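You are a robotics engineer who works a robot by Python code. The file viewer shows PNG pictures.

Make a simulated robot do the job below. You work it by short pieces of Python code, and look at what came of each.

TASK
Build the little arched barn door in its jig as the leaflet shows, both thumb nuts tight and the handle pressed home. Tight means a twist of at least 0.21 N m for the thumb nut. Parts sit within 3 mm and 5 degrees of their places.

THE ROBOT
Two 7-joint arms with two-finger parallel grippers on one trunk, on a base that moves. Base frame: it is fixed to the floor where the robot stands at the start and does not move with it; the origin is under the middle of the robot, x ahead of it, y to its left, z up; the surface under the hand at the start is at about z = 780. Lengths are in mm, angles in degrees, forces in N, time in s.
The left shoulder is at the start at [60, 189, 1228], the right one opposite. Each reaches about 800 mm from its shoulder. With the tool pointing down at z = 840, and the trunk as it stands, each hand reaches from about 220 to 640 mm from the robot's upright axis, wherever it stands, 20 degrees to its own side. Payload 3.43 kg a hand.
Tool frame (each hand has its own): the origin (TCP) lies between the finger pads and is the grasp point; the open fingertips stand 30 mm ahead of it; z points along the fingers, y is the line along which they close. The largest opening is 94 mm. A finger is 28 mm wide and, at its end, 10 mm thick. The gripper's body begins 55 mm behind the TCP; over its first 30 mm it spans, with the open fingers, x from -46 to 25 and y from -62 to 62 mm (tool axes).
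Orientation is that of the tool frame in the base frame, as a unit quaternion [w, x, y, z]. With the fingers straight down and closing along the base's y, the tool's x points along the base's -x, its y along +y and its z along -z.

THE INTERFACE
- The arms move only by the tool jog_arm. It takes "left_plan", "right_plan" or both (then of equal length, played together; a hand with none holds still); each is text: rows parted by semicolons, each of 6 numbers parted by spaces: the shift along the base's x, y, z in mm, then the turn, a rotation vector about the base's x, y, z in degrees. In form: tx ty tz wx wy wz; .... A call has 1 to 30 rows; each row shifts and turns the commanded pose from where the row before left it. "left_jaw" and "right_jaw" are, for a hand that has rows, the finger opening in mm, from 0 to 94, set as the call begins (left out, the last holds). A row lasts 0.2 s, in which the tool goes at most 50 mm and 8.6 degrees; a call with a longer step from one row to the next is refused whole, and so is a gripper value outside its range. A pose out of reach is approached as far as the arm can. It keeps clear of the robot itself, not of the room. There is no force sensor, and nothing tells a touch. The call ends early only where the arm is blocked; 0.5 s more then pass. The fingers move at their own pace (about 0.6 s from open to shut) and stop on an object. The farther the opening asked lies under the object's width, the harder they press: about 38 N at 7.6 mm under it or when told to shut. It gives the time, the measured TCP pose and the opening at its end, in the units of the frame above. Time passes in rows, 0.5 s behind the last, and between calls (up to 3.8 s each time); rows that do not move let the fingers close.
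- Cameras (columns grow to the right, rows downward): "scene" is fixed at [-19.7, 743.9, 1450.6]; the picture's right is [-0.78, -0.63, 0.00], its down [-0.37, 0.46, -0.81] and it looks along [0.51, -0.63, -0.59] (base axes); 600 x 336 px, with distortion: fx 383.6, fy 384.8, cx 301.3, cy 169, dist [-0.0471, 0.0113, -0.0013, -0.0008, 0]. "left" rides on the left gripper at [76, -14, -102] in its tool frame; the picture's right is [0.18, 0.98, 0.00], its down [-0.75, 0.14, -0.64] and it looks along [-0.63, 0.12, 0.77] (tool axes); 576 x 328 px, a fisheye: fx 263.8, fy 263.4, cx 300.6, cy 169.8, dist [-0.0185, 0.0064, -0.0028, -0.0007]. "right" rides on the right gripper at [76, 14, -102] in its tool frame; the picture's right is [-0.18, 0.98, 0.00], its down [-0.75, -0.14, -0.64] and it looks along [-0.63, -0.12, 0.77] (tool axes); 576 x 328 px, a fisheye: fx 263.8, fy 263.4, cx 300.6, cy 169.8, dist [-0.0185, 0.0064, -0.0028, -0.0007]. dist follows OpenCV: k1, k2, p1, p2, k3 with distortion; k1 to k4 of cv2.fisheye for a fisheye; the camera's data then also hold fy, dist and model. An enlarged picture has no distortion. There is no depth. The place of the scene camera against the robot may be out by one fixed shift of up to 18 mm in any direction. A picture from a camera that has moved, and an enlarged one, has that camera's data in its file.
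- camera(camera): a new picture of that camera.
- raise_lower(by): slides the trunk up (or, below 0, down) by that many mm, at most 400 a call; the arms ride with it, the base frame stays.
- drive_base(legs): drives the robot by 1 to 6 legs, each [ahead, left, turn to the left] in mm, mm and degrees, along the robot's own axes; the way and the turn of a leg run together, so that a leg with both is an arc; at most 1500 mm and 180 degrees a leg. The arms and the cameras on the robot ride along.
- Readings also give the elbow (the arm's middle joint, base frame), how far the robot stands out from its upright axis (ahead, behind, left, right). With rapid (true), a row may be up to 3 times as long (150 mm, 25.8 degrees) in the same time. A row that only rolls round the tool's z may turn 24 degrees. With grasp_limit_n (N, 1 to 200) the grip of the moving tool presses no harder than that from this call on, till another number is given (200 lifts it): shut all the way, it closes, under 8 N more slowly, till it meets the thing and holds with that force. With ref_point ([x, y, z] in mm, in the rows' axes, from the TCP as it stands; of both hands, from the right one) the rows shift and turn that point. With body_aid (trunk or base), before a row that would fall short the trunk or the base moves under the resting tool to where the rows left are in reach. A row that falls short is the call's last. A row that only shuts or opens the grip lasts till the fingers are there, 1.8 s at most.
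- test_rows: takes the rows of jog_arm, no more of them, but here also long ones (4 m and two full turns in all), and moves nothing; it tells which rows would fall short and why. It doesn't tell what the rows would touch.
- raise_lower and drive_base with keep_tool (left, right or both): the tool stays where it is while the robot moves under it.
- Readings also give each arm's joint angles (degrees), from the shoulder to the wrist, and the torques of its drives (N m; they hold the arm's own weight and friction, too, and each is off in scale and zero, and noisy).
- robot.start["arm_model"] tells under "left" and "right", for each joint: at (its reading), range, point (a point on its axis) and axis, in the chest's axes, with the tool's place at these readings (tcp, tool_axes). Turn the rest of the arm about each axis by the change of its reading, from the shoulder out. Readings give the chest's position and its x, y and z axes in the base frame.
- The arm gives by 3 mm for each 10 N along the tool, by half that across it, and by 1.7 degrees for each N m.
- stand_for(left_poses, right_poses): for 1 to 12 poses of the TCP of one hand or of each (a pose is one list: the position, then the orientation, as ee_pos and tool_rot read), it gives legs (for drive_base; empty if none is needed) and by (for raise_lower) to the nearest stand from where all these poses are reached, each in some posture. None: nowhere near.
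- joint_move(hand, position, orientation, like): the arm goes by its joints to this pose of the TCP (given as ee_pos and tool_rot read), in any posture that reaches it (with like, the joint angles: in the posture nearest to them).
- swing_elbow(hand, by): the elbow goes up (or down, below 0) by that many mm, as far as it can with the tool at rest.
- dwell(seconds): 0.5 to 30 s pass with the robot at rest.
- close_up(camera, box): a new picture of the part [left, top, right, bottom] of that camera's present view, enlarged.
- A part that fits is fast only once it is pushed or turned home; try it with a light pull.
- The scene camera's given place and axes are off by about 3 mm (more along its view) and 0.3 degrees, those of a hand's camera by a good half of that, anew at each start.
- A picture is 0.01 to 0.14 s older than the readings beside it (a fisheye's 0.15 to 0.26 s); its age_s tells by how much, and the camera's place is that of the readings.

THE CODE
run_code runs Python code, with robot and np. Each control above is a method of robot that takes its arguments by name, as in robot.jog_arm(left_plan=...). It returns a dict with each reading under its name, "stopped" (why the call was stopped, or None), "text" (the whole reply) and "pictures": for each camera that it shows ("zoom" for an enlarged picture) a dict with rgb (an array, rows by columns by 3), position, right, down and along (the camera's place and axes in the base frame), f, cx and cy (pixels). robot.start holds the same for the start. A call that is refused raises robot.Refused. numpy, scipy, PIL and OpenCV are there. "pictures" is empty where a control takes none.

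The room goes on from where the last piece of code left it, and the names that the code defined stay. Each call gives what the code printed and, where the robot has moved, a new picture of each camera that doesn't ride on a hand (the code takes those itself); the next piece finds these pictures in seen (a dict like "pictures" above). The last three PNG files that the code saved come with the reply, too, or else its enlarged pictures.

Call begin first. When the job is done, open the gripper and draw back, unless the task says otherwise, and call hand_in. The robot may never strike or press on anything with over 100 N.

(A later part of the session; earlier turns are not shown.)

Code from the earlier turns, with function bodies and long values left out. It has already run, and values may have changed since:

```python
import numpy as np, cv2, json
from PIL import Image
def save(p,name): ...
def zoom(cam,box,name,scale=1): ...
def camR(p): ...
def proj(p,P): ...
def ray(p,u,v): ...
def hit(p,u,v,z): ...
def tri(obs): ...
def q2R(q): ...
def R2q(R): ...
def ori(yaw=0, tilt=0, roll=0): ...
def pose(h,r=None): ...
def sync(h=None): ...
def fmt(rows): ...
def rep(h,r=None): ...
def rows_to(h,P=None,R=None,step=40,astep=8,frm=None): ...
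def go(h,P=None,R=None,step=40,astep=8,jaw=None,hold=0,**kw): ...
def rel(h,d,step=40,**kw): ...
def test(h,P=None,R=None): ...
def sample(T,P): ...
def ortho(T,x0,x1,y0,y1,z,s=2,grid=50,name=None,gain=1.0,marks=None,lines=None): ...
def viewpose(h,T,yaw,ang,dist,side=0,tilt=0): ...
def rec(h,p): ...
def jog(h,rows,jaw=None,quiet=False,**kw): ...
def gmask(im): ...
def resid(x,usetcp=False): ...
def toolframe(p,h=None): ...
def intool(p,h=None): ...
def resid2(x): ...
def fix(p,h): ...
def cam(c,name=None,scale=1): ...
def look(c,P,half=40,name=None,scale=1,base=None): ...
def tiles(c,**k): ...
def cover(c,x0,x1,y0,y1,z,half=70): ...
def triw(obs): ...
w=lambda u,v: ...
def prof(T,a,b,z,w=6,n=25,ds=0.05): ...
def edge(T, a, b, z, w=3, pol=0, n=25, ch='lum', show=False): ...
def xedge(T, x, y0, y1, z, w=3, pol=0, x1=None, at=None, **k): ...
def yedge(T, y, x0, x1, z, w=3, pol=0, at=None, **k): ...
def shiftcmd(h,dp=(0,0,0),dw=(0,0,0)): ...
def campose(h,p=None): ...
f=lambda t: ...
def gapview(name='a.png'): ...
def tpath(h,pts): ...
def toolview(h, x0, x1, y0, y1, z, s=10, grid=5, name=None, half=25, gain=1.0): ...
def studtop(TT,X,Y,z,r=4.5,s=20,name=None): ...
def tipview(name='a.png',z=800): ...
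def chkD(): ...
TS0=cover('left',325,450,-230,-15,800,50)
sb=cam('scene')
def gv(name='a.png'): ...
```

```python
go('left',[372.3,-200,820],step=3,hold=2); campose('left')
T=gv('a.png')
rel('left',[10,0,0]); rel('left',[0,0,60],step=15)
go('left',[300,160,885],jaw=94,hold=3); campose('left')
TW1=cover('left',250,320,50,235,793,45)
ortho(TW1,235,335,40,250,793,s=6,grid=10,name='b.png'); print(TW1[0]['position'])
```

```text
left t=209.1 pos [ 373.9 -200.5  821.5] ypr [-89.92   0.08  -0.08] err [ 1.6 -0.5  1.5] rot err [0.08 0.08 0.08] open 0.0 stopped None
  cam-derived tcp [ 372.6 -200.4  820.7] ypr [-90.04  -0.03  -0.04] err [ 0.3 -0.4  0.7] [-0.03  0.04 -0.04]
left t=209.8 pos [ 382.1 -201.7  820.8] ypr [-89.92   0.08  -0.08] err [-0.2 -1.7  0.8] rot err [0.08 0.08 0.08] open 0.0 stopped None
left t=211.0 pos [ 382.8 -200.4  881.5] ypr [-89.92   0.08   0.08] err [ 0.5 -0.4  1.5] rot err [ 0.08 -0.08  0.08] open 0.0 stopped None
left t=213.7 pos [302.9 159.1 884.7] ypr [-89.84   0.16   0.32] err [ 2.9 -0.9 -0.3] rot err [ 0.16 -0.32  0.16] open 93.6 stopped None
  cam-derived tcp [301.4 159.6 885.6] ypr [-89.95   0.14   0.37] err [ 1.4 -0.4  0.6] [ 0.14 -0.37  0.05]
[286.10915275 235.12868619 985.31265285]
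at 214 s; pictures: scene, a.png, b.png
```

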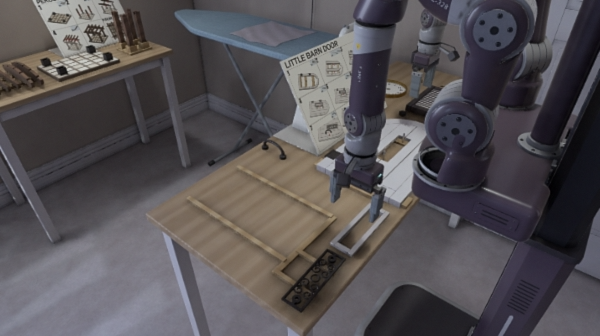

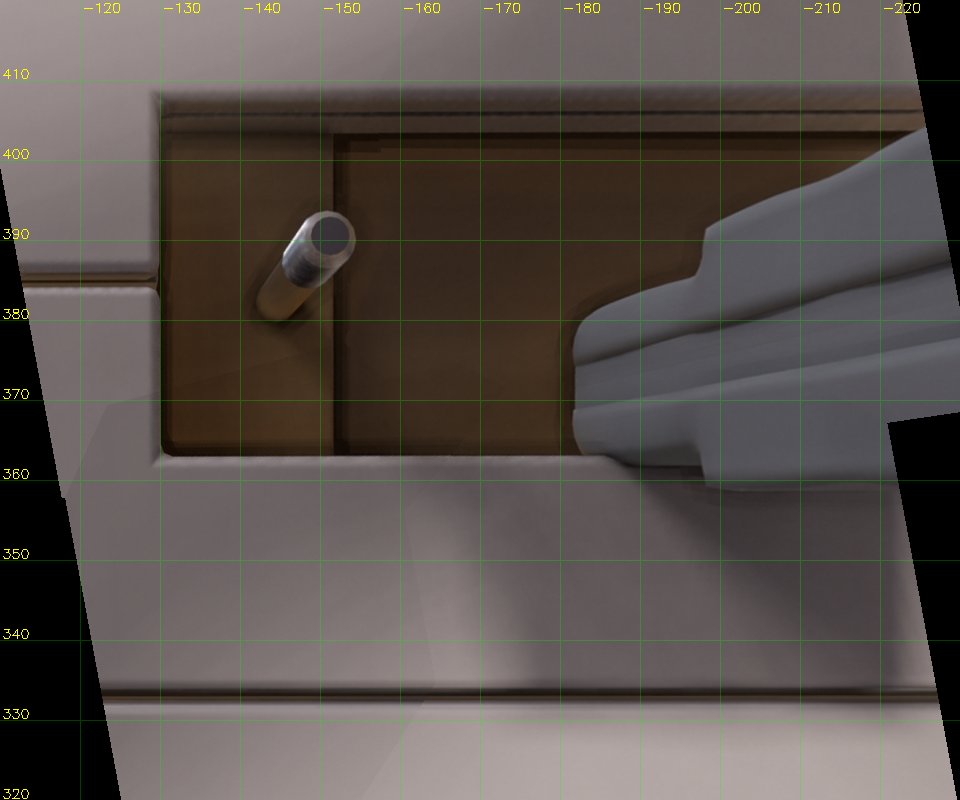

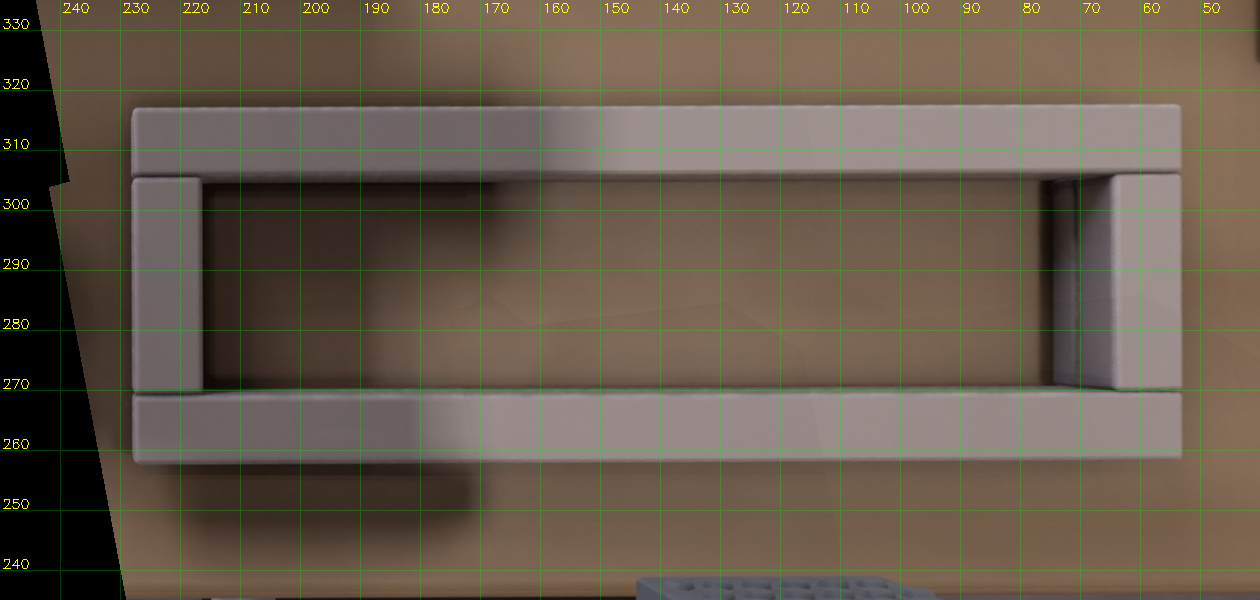

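```python
go('left',[286.5,144,850],ori(-89.8),jaw=74)
go('left',[286.5,144,830],step=10,hold=3); campose('left')
T=cover('left',250,325,100,220,793,40); z=793
print('far',f(xedge(T,317,215,170,z,3,-1,at=141)),'near',f(xedge(T,258,212,170,z,3,1,at=141)),'inner end',f(yedge(T,216,274,300,z,3,1)))
ortho(T,235,340,70,240,793,s=6,grid=10,name='a.png');
```

```text
left t=214.6 pos [287.  141.7 848.9] ypr [-89.84   0.24   0.41] err [ 0.5 -2.3 -1.1] rot err [ 0.24 -0.4  -0.04] open 73.6 stopped None
left t=215.6 pos [287.3 143.4 829.5] ypr [-89.84   0.16   0.32] err [ 0.8 -0.6 -0.5] rot err [ 0.16 -0.32 -0.04] open 73.6 stopped None
  cam-derived tcp [286.7 143.7 829.3] ypr [-89.96   0.08   0.33] err [ 0.2 -0.3 -0.7] [ 0.08 -0.33 -0.16]
far (316.3, 0.27, 0.01) near (257.08, 0.15, 0.02) inner end (216.24, 0.14, 0.02)
at 216 s; pictures: scene, a.png
```

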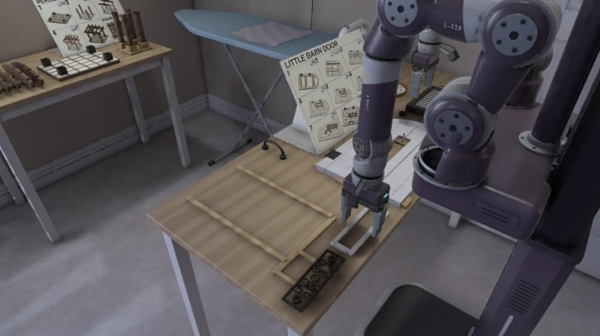

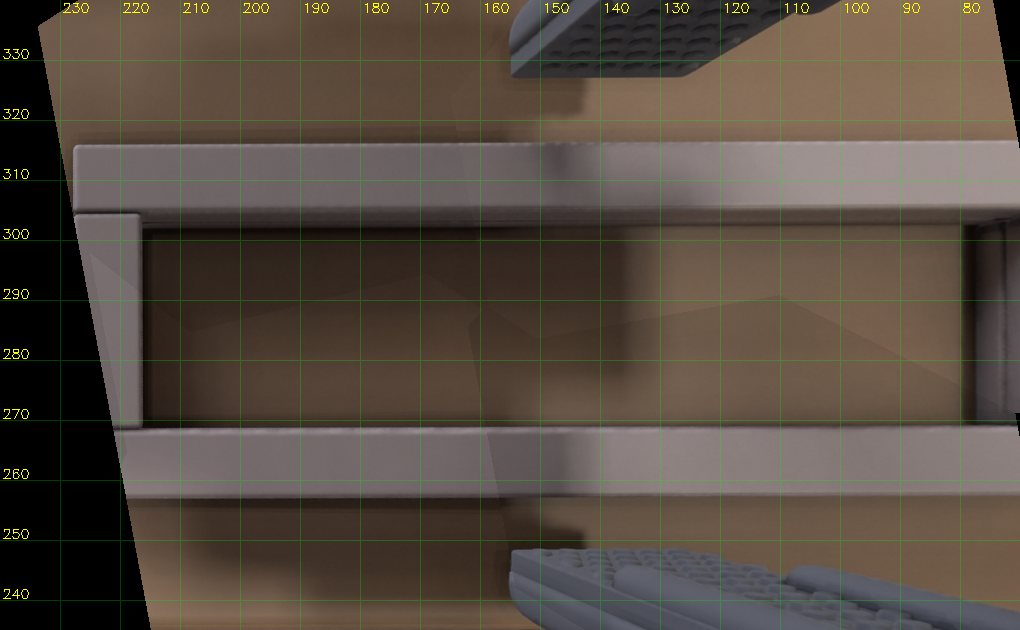

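```python
go('left',[286.5,144,817.3],step=4,hold=2); campose('left')
jog('left',[[0]*6]*5,jaw=53); campose('left')
rel('left',[0,0,60],step=10,hold=1)
go('left',[385,-40,878],ori(-89.9),step=22)
go('left',[385,-207.5,878],step=22,hold=1)
go('left',[385,-207.5,846],step=8,hold=3); campose('left')
TT=toolview('left',-45,45,-60,90,-24,s=8,grid=10,name='a.png',half=35)
zz=822-pose('left')[0][2]; print(zz)
T=cover('right',350,420,-305,-250,810,35)
ortho(T,335,435,-330,-220,810,s=8,grid=10,name='b.png');
```

```text
left t=216.9 pos [288.1 144.8 817.8] ypr [-89.84   0.16   0.32] err [1.6 0.8 0.5] rot err [ 0.16 -0.32 -0.04] open 73.6 stopped None
  cam-derived tcp [288.7 146.1 818.9] ypr [-89.98   0.12   0.36] err [2.2 2.1 1.6] [ 0.12 -0.36 -0.18]
left t=218.3 pos [287.9 144.6 818.1] ypr [-89.35   0.16   0.16] err [1.4 0.6 0.8] rot err [ 0.16 -0.16  0.45] open 59.0 stopped None
  cam-derived tcp [287.3 145.7 818.6] ypr [-89.47   0.22   0.22] err [0.8 1.7 1.3] [ 0.22 -0.21  0.33]
left t=219.9 pos [288.1 142.8 877.3] ypr [-89.35   0.16   0.16] err [ 1.6 -1.2 -0. ] rot err [ 0.16 -0.16  0.45] open 59.0 stopped None
left t=222.4 pos [386.7 -42.8 880. ] ypr [-89.92   0.24   0.24] err [ 1.7 -2.8  2. ] rot err [ 0.24 -0.24 -0.02] open 59.0 stopped None
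left t=224.8 pos [ 386.3 -206.   878. ] ypr [-89.92   0.08   0.24] err [1.3 1.5 0. ] rot err [ 0.08 -0.24 -0.02] open 59.0 stopped None
left t=226.4 pos [ 386.2 -206.7  846.7] ypr [-89.92   0.08   0.24] err [1.2 0.8 0.7] rot err [ 0.08 -0.24 -0.02] open 59.0 stopped None
  cam-derived tcp [ 386.  -206.9  846.9] ypr [-89.92   0.2    0.45] err [1.  0.6 0.9] [ 0.2  -0.45 -0.02]
-24.700000000000045
at 226 s; pictures: scene, a.png, b.png
```

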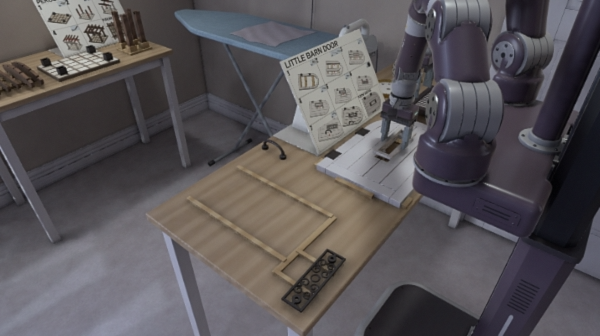

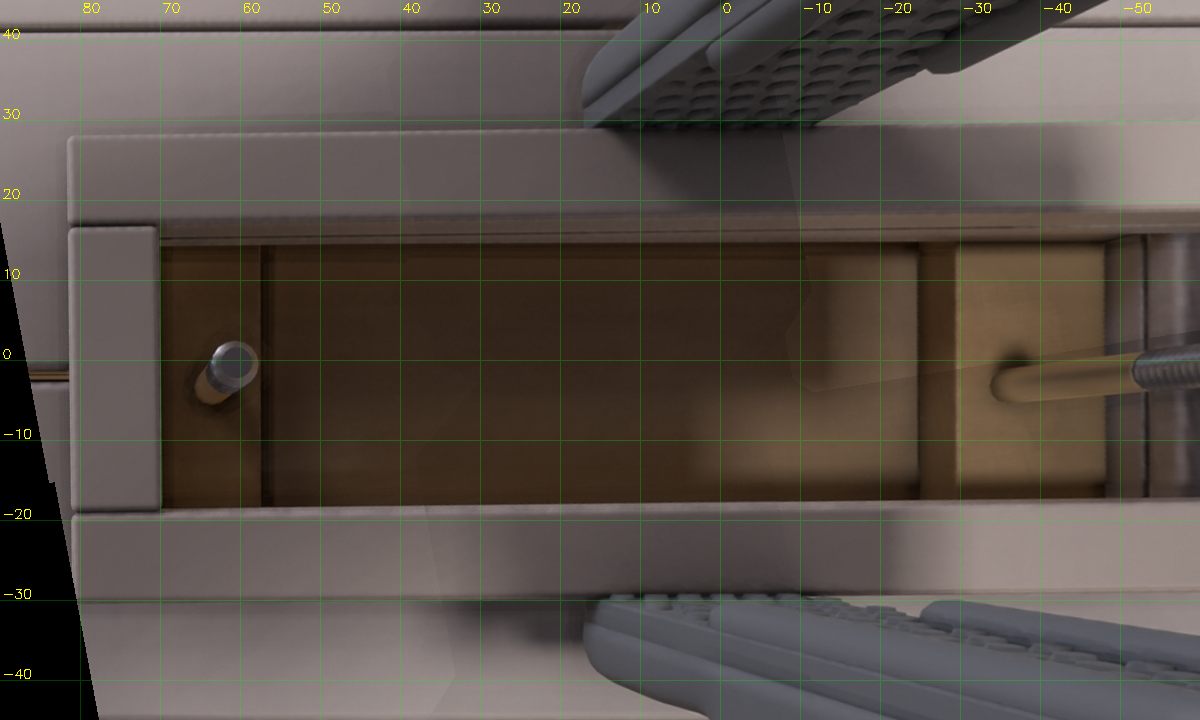

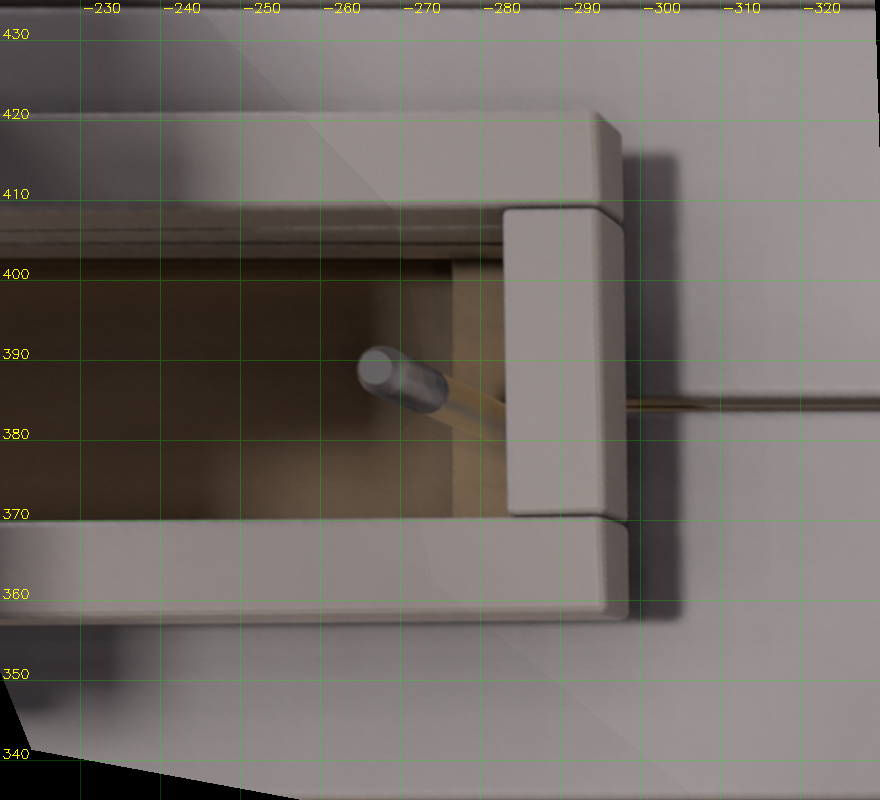

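```python
go('left',[385.3,-203.9,837.5],ori(-90.5),step=3,hold=3); campose('left')
def chkW():
    zz=822-pose('left')[0][2]; print(zz)
    TT=toolview('left',-45,45,-60,90,-24.5,s=8,grid=10,name='a.png',half=35)
    ortho(TT,-12,12,48,76,zz,s=25,grid=2,name='c.png')
    T=cover('right',350,420,-305,-250,810,35)
    ortho(T,335,435,-330,-220,810,s=8,grid=10,name='b.png');
chkW()
```

```text
left t=227.9 pos [ 386.3 -202.   838.9] ypr [-90.32   0.16   0.32] err [1.  1.9 1.4] rot err [ 0.16 -0.32  0.18] open 59.0 stopped None
  cam-derived tcp [ 384.7 -201.2  838.6] ypr [-90.44   0.2    0.28] err [-0.6  2.7  1.1] [ 0.19 -0.28  0.06]
-16.899999999999977
at 228 s; pictures: scene, a.png, c.png, b.png
```

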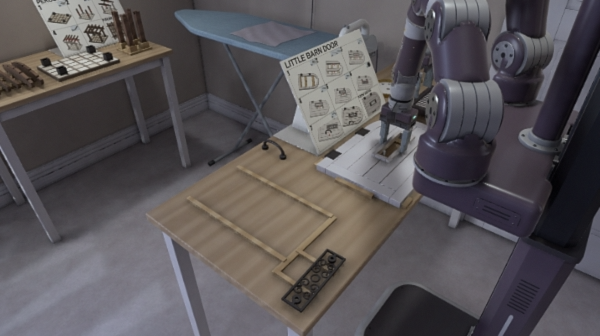

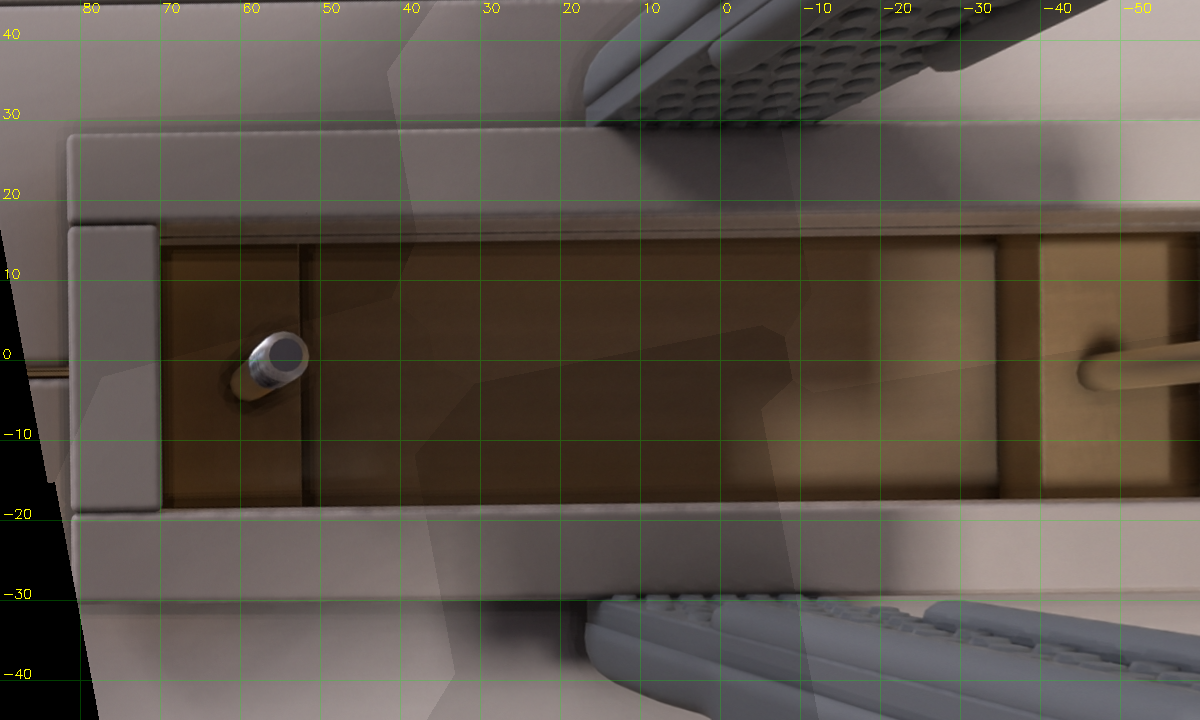

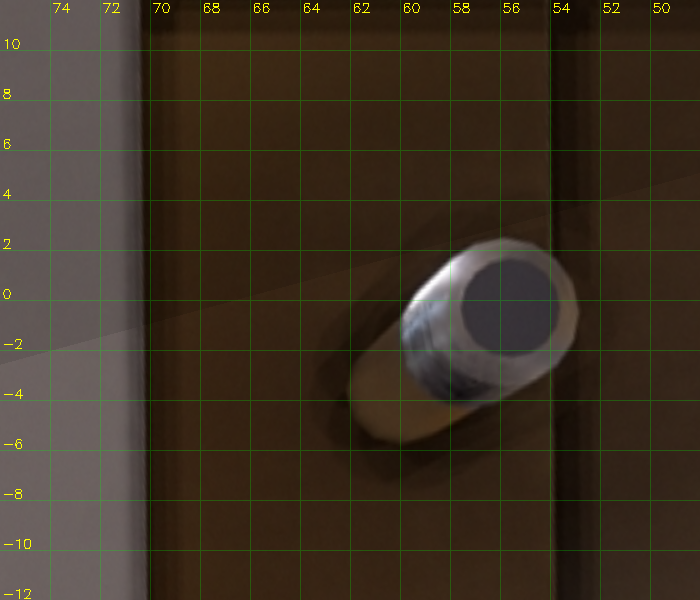

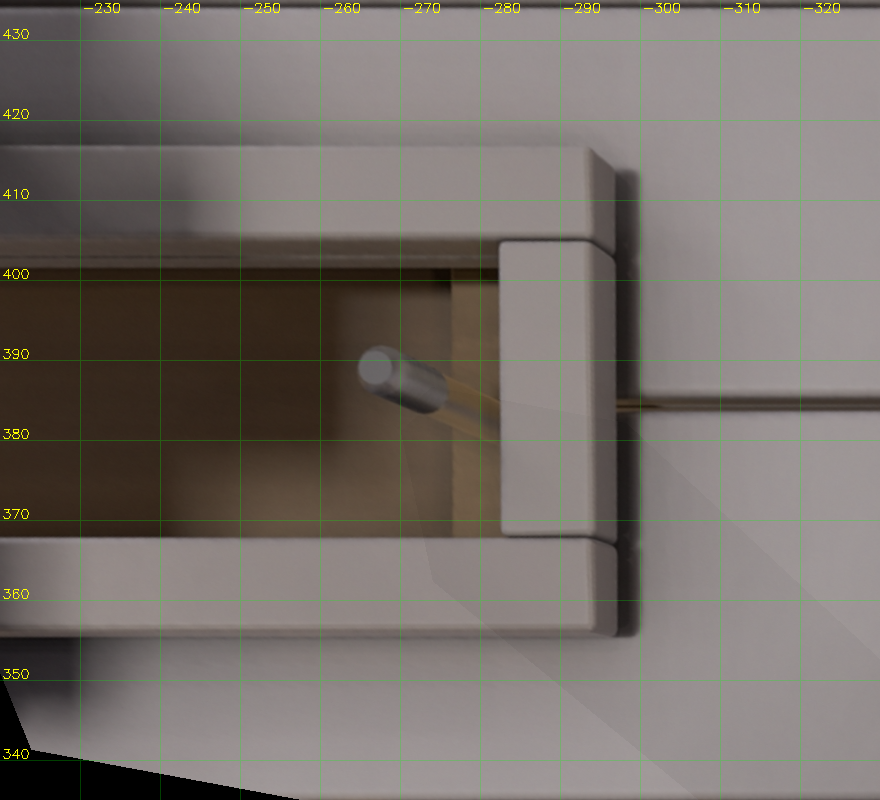

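```python
go('left',[386.4,-204.9,837],hold=2); campose('left')
go('left',[386.4,-204.9,831.8],step=1.5,hold=3); campose('left')
chkW()
sb=cam('scene'); v=look('scene',[385,-150,805],55,'c.png',2,base=sb);
```

```text
left t=228.6 pos [ 387.6 -203.6  837.1] ypr [-90.32   0.16   0.16] err [1.2 1.3 0.1] rot err [ 0.16 -0.16  0.18] open 59.0 stopped None
  cam-derived tcp [ 388.1 -203.6  837.2] ypr [-90.4    0.25   0.29] err [1.7 1.3 0.2] [ 0.25 -0.29  0.1 ]
left t=230.1 pos [ 388.1 -204.3  832.5] ypr [-90.32   0.16   0.16] err [1.7 0.6 0.7] rot err [ 0.16 -0.16  0.18] open 59.0 stopped None
  cam-derived tcp [ 386.9 -204.3  833.2] ypr [-90.48   0.27   0.16] err [0.5 0.6 1.4] [ 0.27 -0.16  0.01]
-10.5
at 230 s; pictures: scene, a.png, b.png, c.png
```

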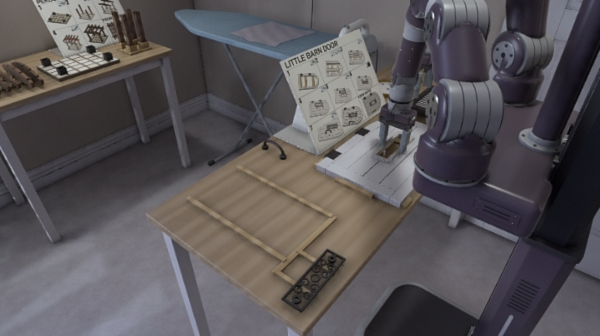

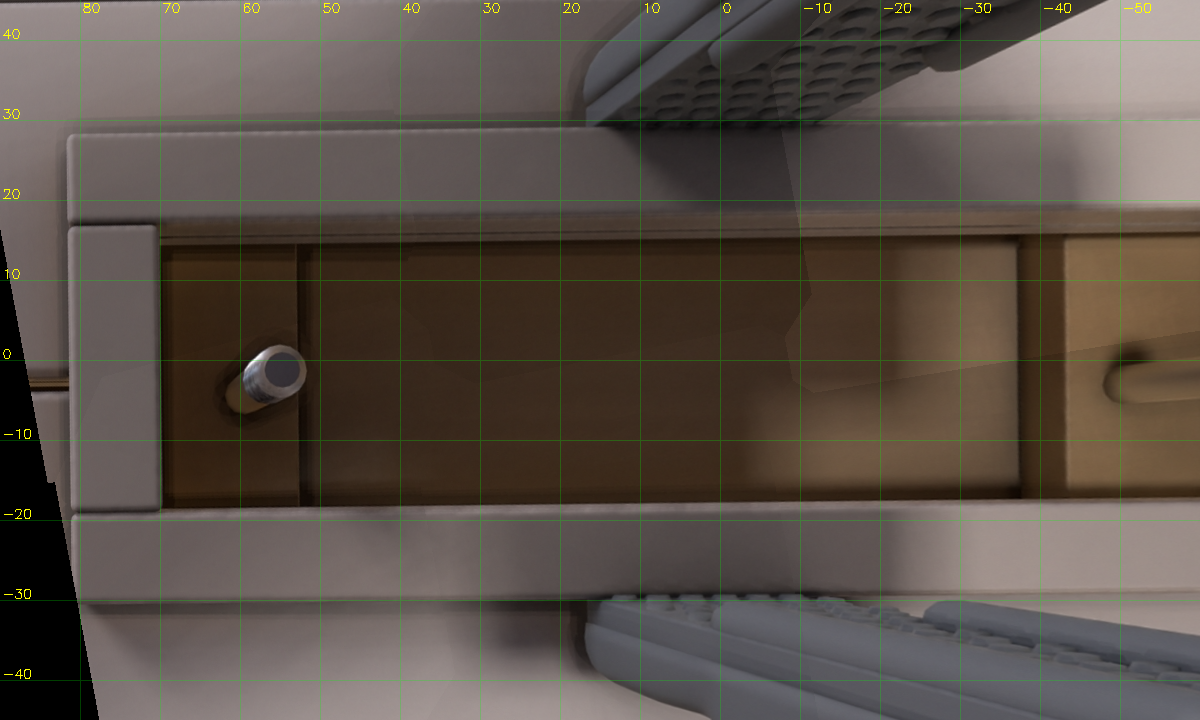

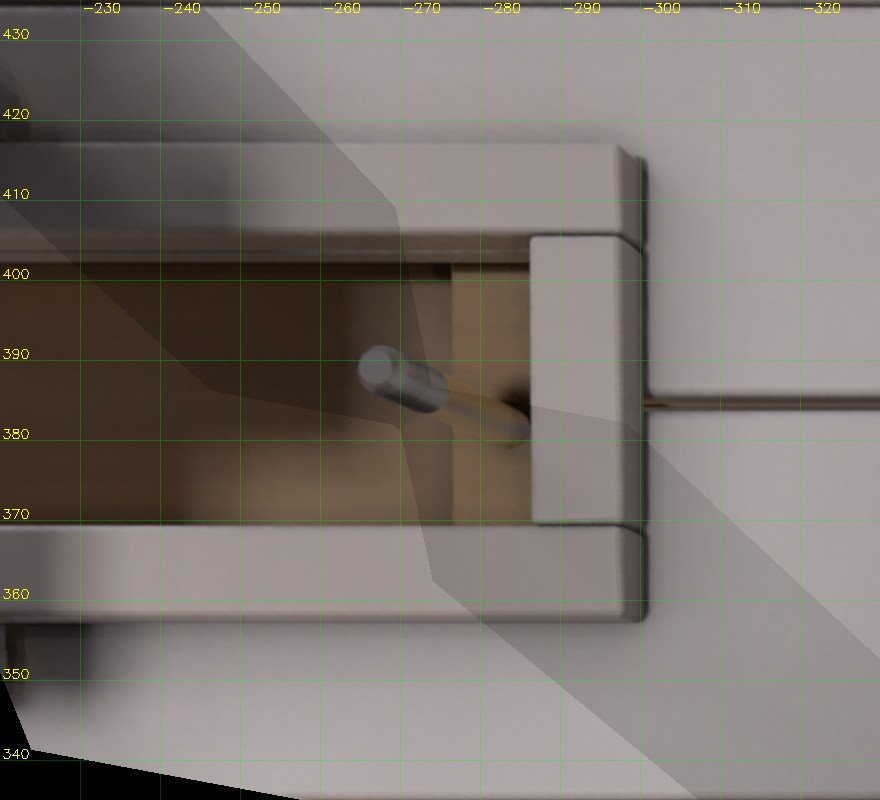

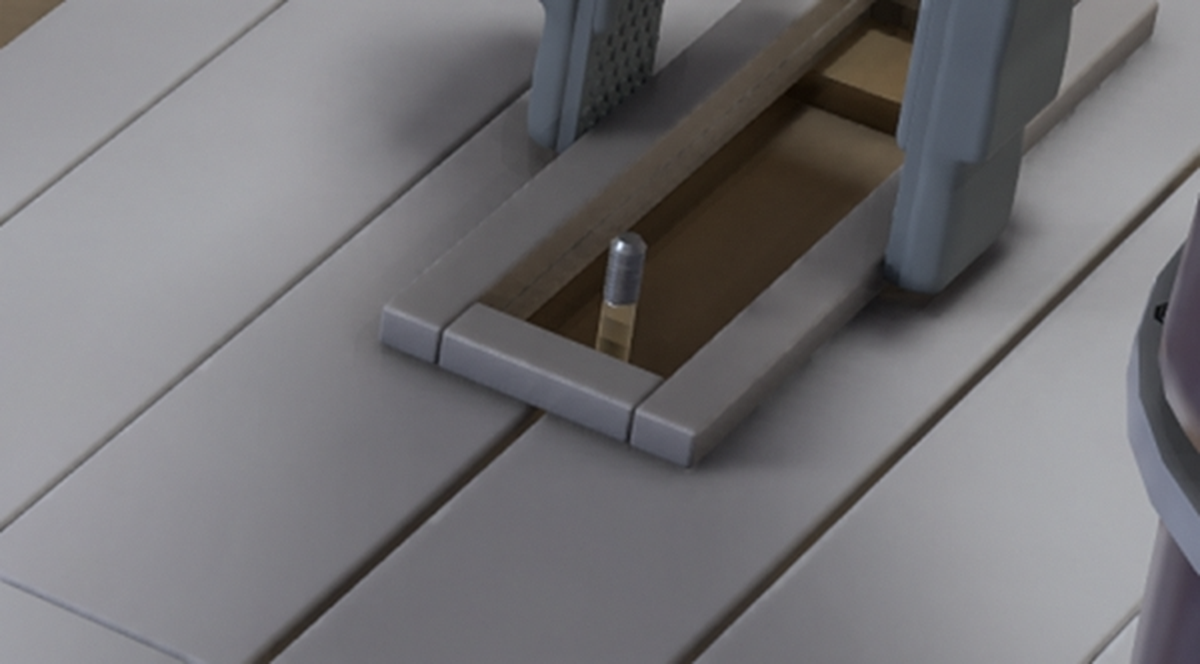

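```python
go('left',[385.4,-204.9,830.5],step=1.5,hold=2); campose('left')
jog('left',[[0]*6]*4,jaw=68)
rel('left',[0,0,40],step=10,hold=1)
go('left',[398,-190,885],ori(-90),jaw=94,hold=3); campose('left')
T=cover('left',345,425,-305,-115,808,45)
ortho(T,335,435,-320,-105,808,s=6,grid=10,name='a.png');
T=cover('right',350,420,-305,-250,810,35)
ortho(T,335,435,-330,-220,810,s=8,grid=10,name='b.png');
go('left',[380,100,890]); go('left',[284,335,860],ori(-87.3),jaw=66); go('left',[284,335,835],step=10,hold=3); campose('left')
T=cover('left',250,315,270,415,795,35); z=795
print('far',f(xedge(T,305,400,360,z,3,1,x1=307,at=330)),'near',f(xedge(T,255,400,360,z,3,-1,x1=257,at=330)))
ortho(T,240,330,255,425,795,s=7,grid=10,name='c.png',gain=1.4);
```

```text
left t=231.0 pos [ 387.3 -204.   832.3] ypr [-90.49   0.16  -0.  ] err [1.9 0.9 1.8] rot err [ 0.16 -0.    0.01] open 59.0 stopped None
  cam-derived tcp [ 386.6 -203.8  832.7] ypr [-90.44   0.2    0.14] err [1.2 1.1 2.2] [ 0.2  -0.14  0.06]
left t=232.2 pos [ 386.8 -203.5  831.4] ypr [-90.49   0.24  -0.08] err [1.4 1.4 0.9] rot err [0.24 0.08 0.01] open 67.8 stopped None
left t=233.5 pos [ 385.1 -204.6  871.7] ypr [-90.49   0.24  -0.08] err [-0.3  0.3  1.2] rot err [0.24 0.08 0.01] open 67.8 stopped None
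left t=234.7 pos [ 398.9 -188.1  887.4] ypr [-89.84  -0.16   0.32] err [0.9 1.9 2.4] rot err [-0.16 -0.32  0.16] open 94.1 stopped None
  cam-derived tcp [ 398.1 -187.8  888.5] ypr [-89.99  -0.15   0.36] err [0.1 2.2 3.5] [-0.15 -0.36  0.01]
left t=236.8 pos [384.4 103.3 890.4] ypr [-90.    -0.24   0.24] err [4.4 3.3 0.4] rot err [-0.24 -0.24  0.  ] open 94.1 stopped None
left t=238.7 pos [287.5 332.9 858.7] ypr [-87.25  -0.25   0.24] err [ 3.5 -2.1 -1.3] rot err [-0.24 -0.25  0.05] open 66.1 stopped None
left t=240.6 pos [286.8 335.5 835.3] ypr [-87.25  -0.17   0.32] err [2.8 0.5 0.3] rot err [-0.15 -0.33  0.05] open 66.1 stopped None
  cam-derived tcp [285.1 335.9 836.4] ypr [-87.4   -0.19   0.31] err [1.1 0.9 1.4] [-0.17 -0.32 -0.1 ]
far (306.73, 2.21, 0.04) near (256.7, 2.15, 0.03)
at 241 s; pictures: scene, a.png, b.png, c.png
```

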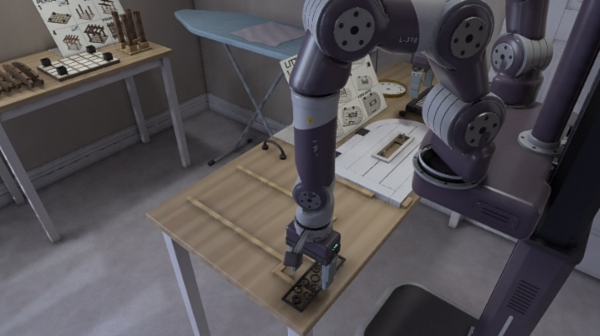

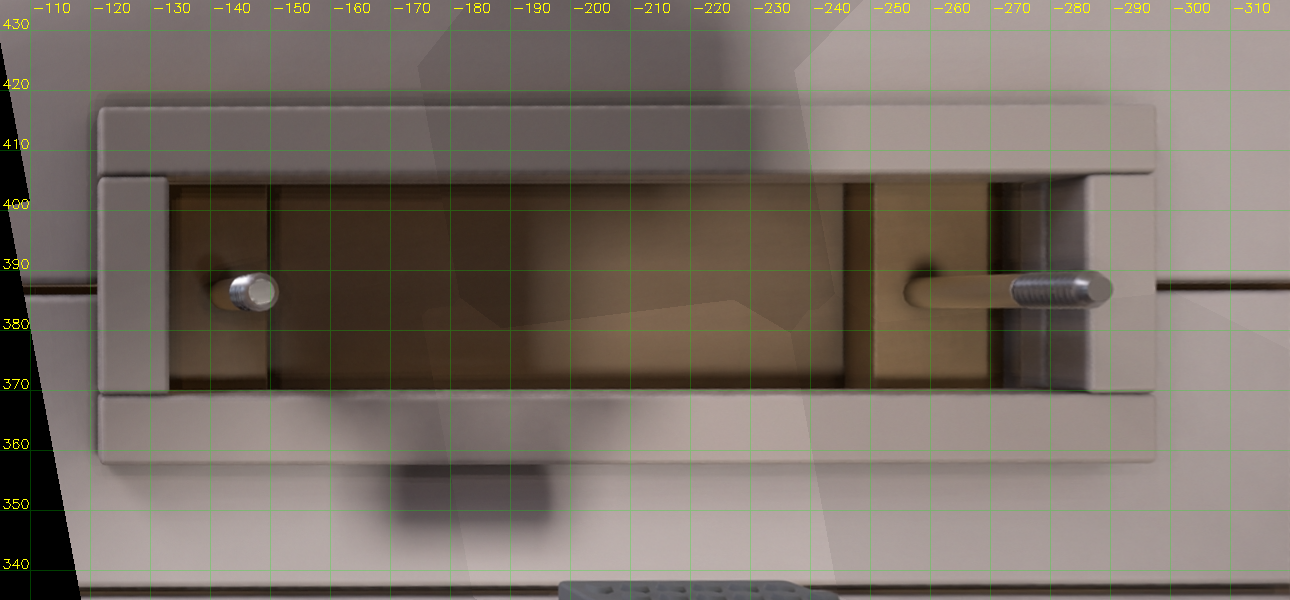

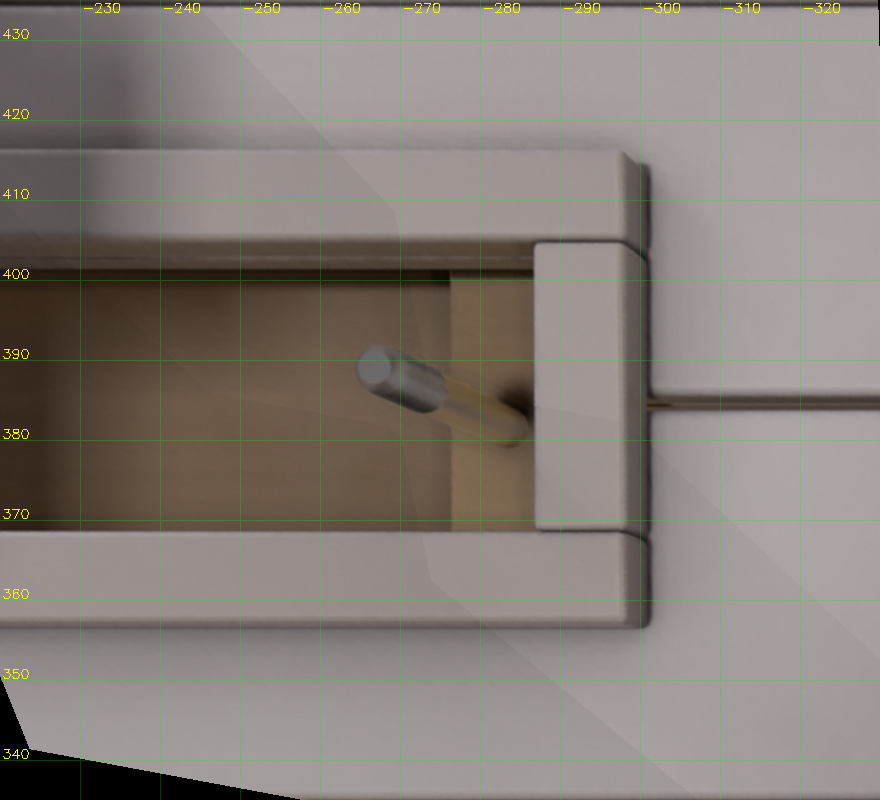

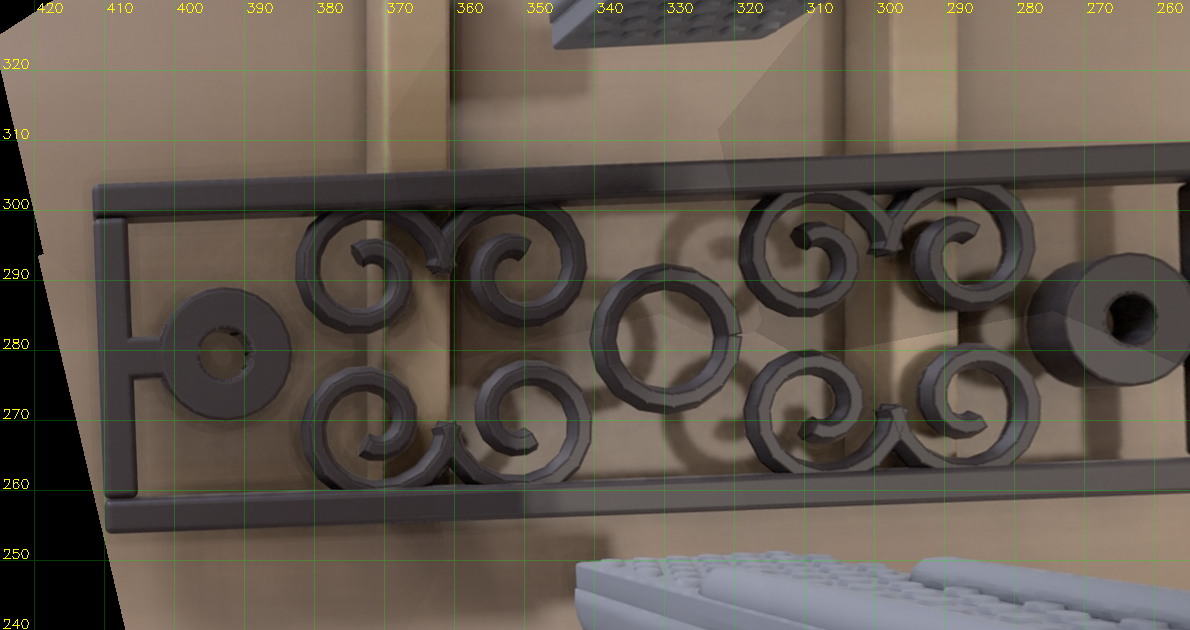

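```python
shiftcmd('left',(1.8,0.7,0.8))
go('left',[282.2,321,835],ori(-87.75),hold=2); campose('left')
go('left',[282.2,321,821],step=4,hold=3); campose('left')
jog('left',[[0]*6]*5,jaw=44); campose('left')
TT=toolview('left',-40,40,-65,90,-25.5,s=8,grid=10,name='a.png',half=35,gain=1.3)
rel('left',[0,0,50],step=8,hold=2); campose('left')
TT=toolview('left',-40,40,-65,90,-25.5,s=8,grid=10,name='b.png',half=35,gain=1.3)
```

```text
left t=241.5 pos [282.9 322.3 835. ] ypr [-87.25  -0.17   0.32] err [0.7 1.3 0. ] rot err [-0.16 -0.33  0.5 ] open 66.1 stopped None
  cam-derived tcp [282.2 319.4 835.6] ypr [-87.42  -0.22   0.31] err [-0.  -1.6  0.6] [-0.2  -0.32  0.33]
left t=243.2 pos [283.6 318.7 819.2] ypr [-87.25  -0.17   0.32] err [ 1.4 -2.3 -1.8] rot err [-0.16 -0.33  0.5 ] open 66.1 stopped None
  cam-derived tcp [281.9 319.4 821.4] ypr [-87.29  -0.25   0.21] err [-0.3 -1.6  0.4] [-0.24 -0.22  0.46]
left t=244.6 pos [282.3 319.6 821.5] ypr [-87.89  -0.08   0.08] err [ 0.1 -1.4  0.5] rot err [-0.08 -0.08 -0.14] open 49.4 stopped None
  cam-derived tcp [281.3 319.6 820.7] ypr [-87.83  -0.14   0.1 ] err [-0.9 -1.4 -0.3] [-0.14 -0.11 -0.08]
left t=246.6 pos [279.6 320.5 870. ] ypr [-87.89  -0.08   0.08] err [-2.6 -0.5 -1. ] rot err [-0.08 -0.08 -0.14] open 49.4 stopped None
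  cam-derived tcp [279.5 321.1 869.2] ypr [-87.87  -0.19   0.16] err [-2.7  0.1 -1.8] [-0.18 -0.17 -0.12]
at 247 s; pictures: scene, a.png, b.png
```

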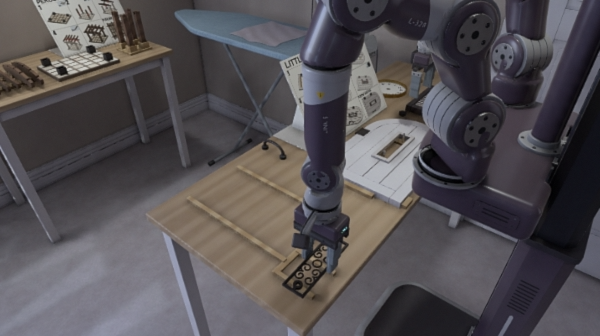

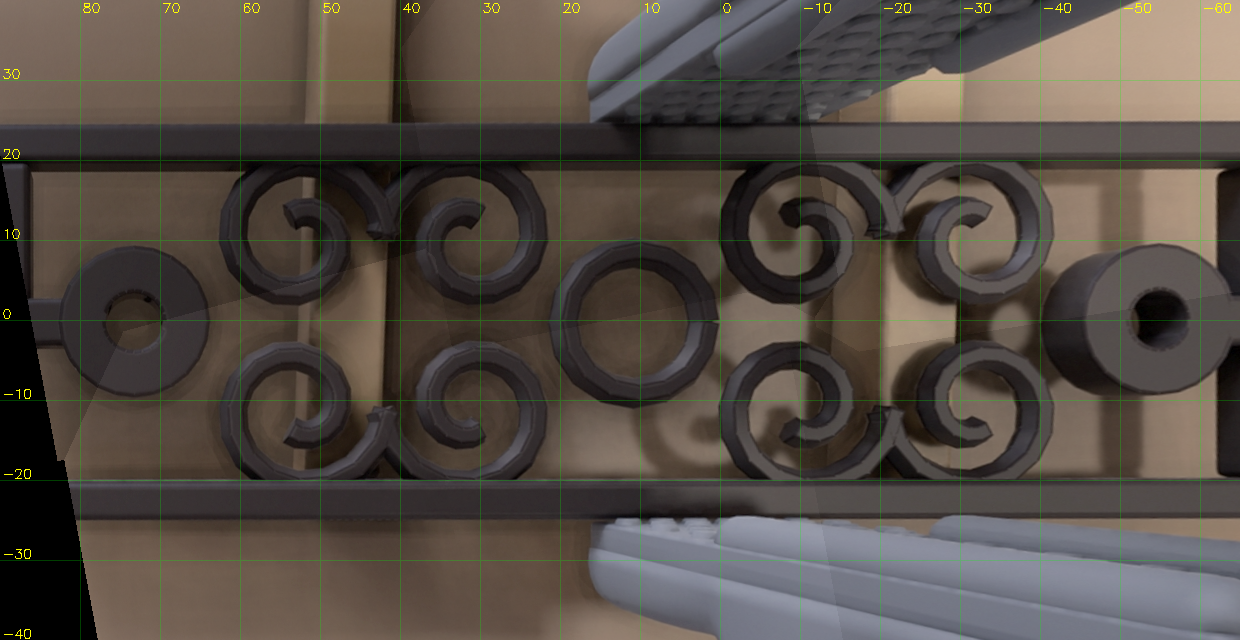

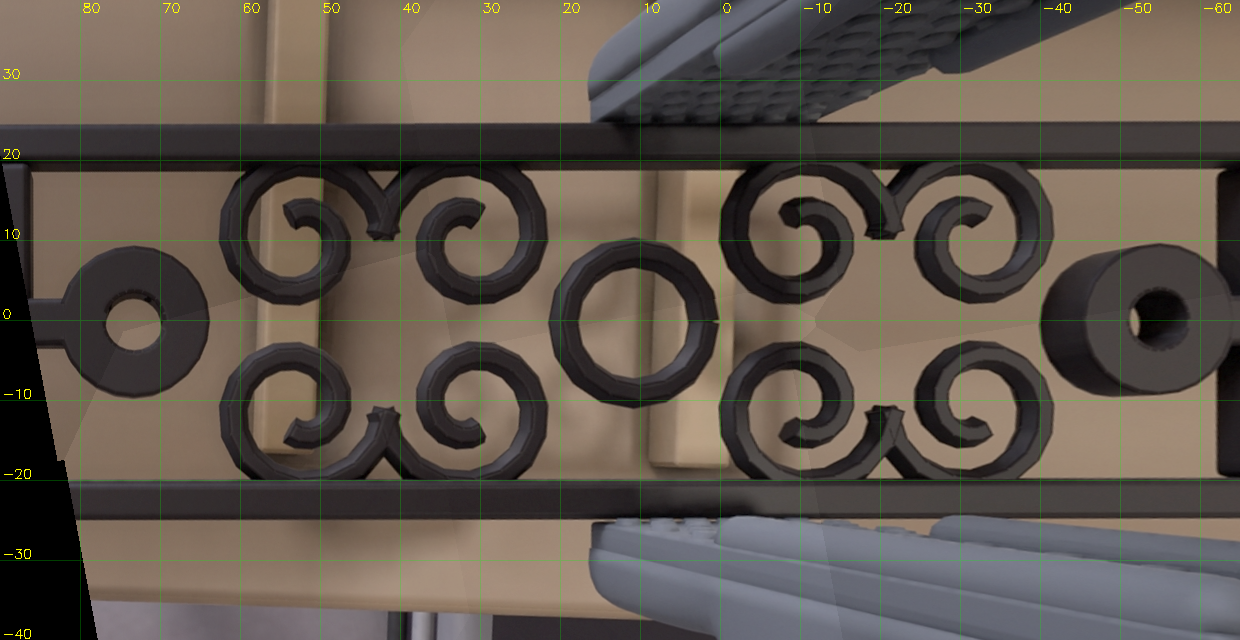

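```python
go('left',[385,-40,880],ori(-89.9),step=22)
go('left',[385.5,-219.3,880],step=22,hold=1)
go('left',[385.5,-219.3,859],step=6,hold=3); campose('left')
def chkG():
    zz=822-(pose('left')[0][2]+cam('left')['O'][2])/2; print(zz)
    TT=toolview('left',-15,15,60,86,zz,half=16)+toolview('left',-15,15,-66,-36,zz,half=16)
    i1=ortho(TT,-12,12,61,85,zz,s=25,grid=2,gain=1.3); i2=ortho(TT,-12,12,-66,-42,zz,s=25,grid=2,gain=1.3)
    Image.fromarray(np.hstack([i1,i2])).save('a.png')
    look('right',[386,-274,824],22,'b.png',1.5)
    sb=cam('scene'); v=look('scene',[385,-146,822],40,'c.png',1.5,base=sb)
chkG()
```

```text
left t=251.3 pos [385.7 -41.  878.4] ypr [-89.68  -0.08   0.08] err [ 0.7 -1.  -1.6] rot err [-0.08 -0.08  0.22] open 49.4 stopped None
left t=253.8 pos [ 384.3 -220.6  880.1] ypr [-89.68  -0.08   0.08] err [-1.2 -1.3  0.1] rot err [-0.08 -0.08  0.22] open 49.4 stopped None
left t=255.3 pos [ 385.8 -220.4  859.8] ypr [-89.68  -0.08   0.08] err [ 0.3 -1.1  0.8] rot err [-0.08 -0.08  0.22] open 49.4 stopped None
  cam-derived tcp [ 386.1 -221.3  860. ] ypr [-89.62  -0.05   0.21] err [ 0.6 -2.   1. ] [-0.04 -0.21  0.28]
-37.9067388197991
at 255 s; pictures: scene, a.png, b.png, c.png
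```

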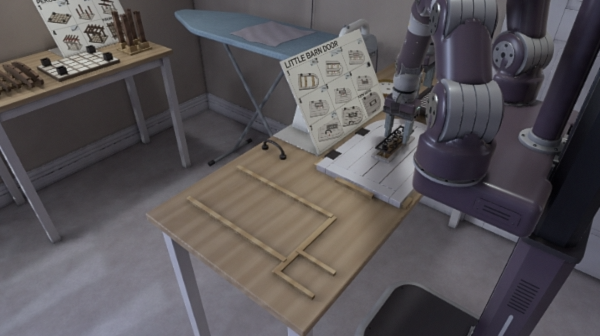

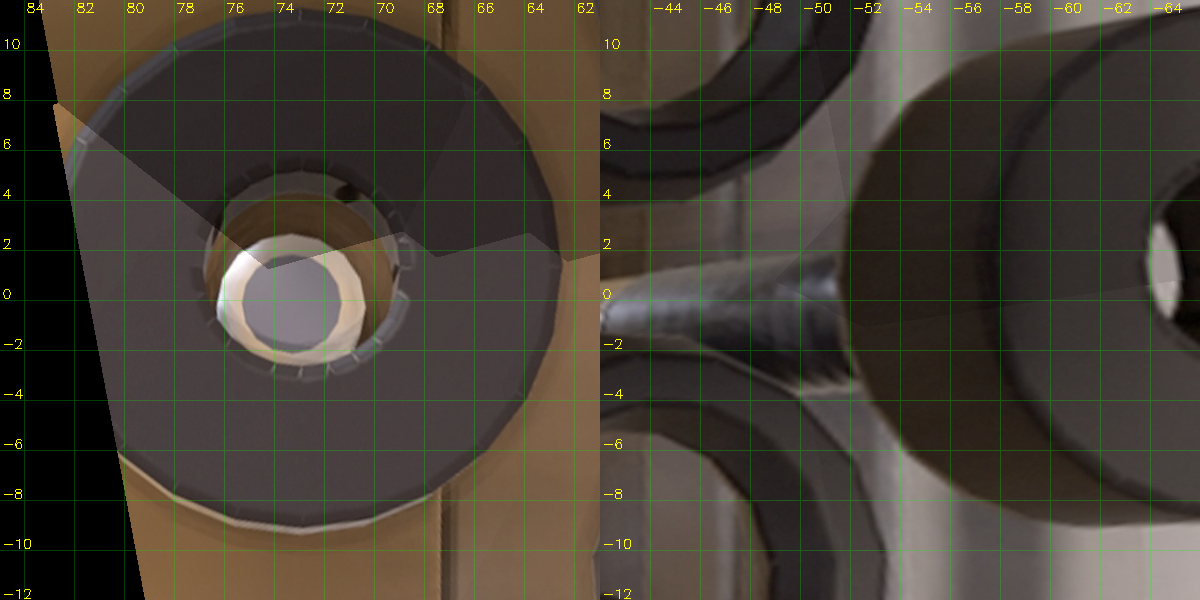

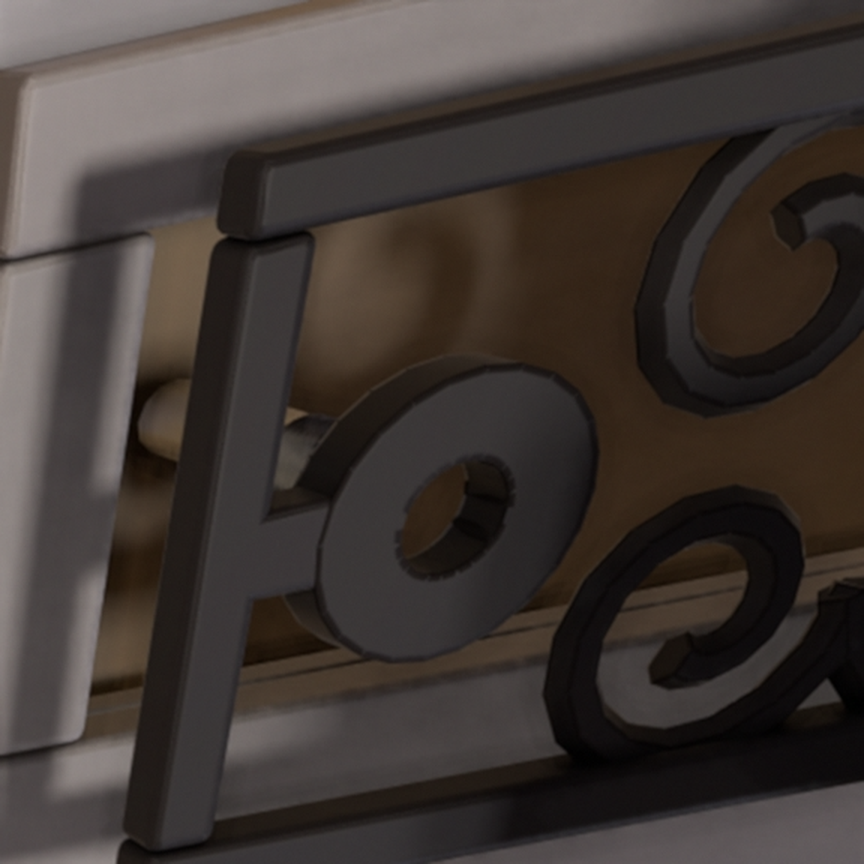

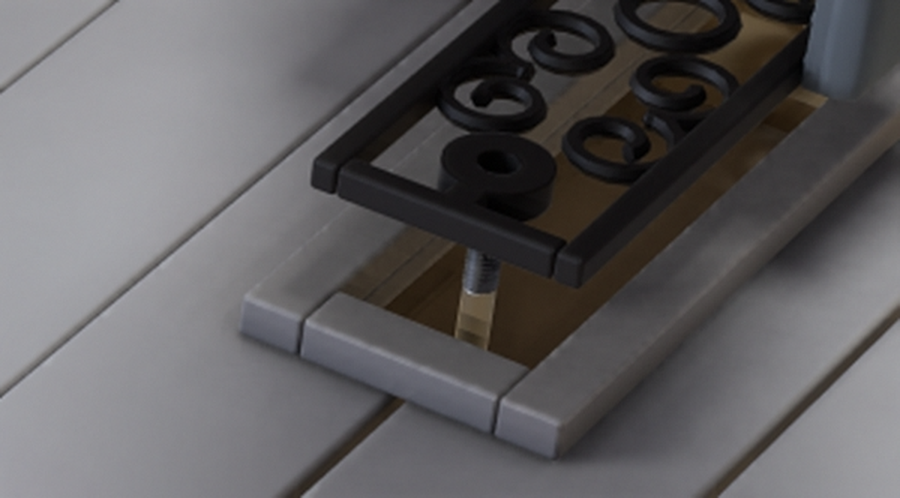

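```python
go('left',[385.3,-219.3,848],ori(-89.97),step=1.5,hold=2); campose('left')
chkG()
```

```text
left t=257.6 pos [ 386.3 -220.1  847.3] ypr [-89.76   0.16   0.  ] err [ 1.  -0.8 -0.7] rot err [0.16 0.   0.21] open 49.4 stopped None
  cam-derived tcp [ 385.  -219.5  847.5] ypr [-89.79   0.07   0.12] err [-0.3 -0.2 -0.5] [ 0.07 -0.12  0.18]
-25.419446493288547
at 258 s; pictures: scene, a.png, b.png, c.png
```

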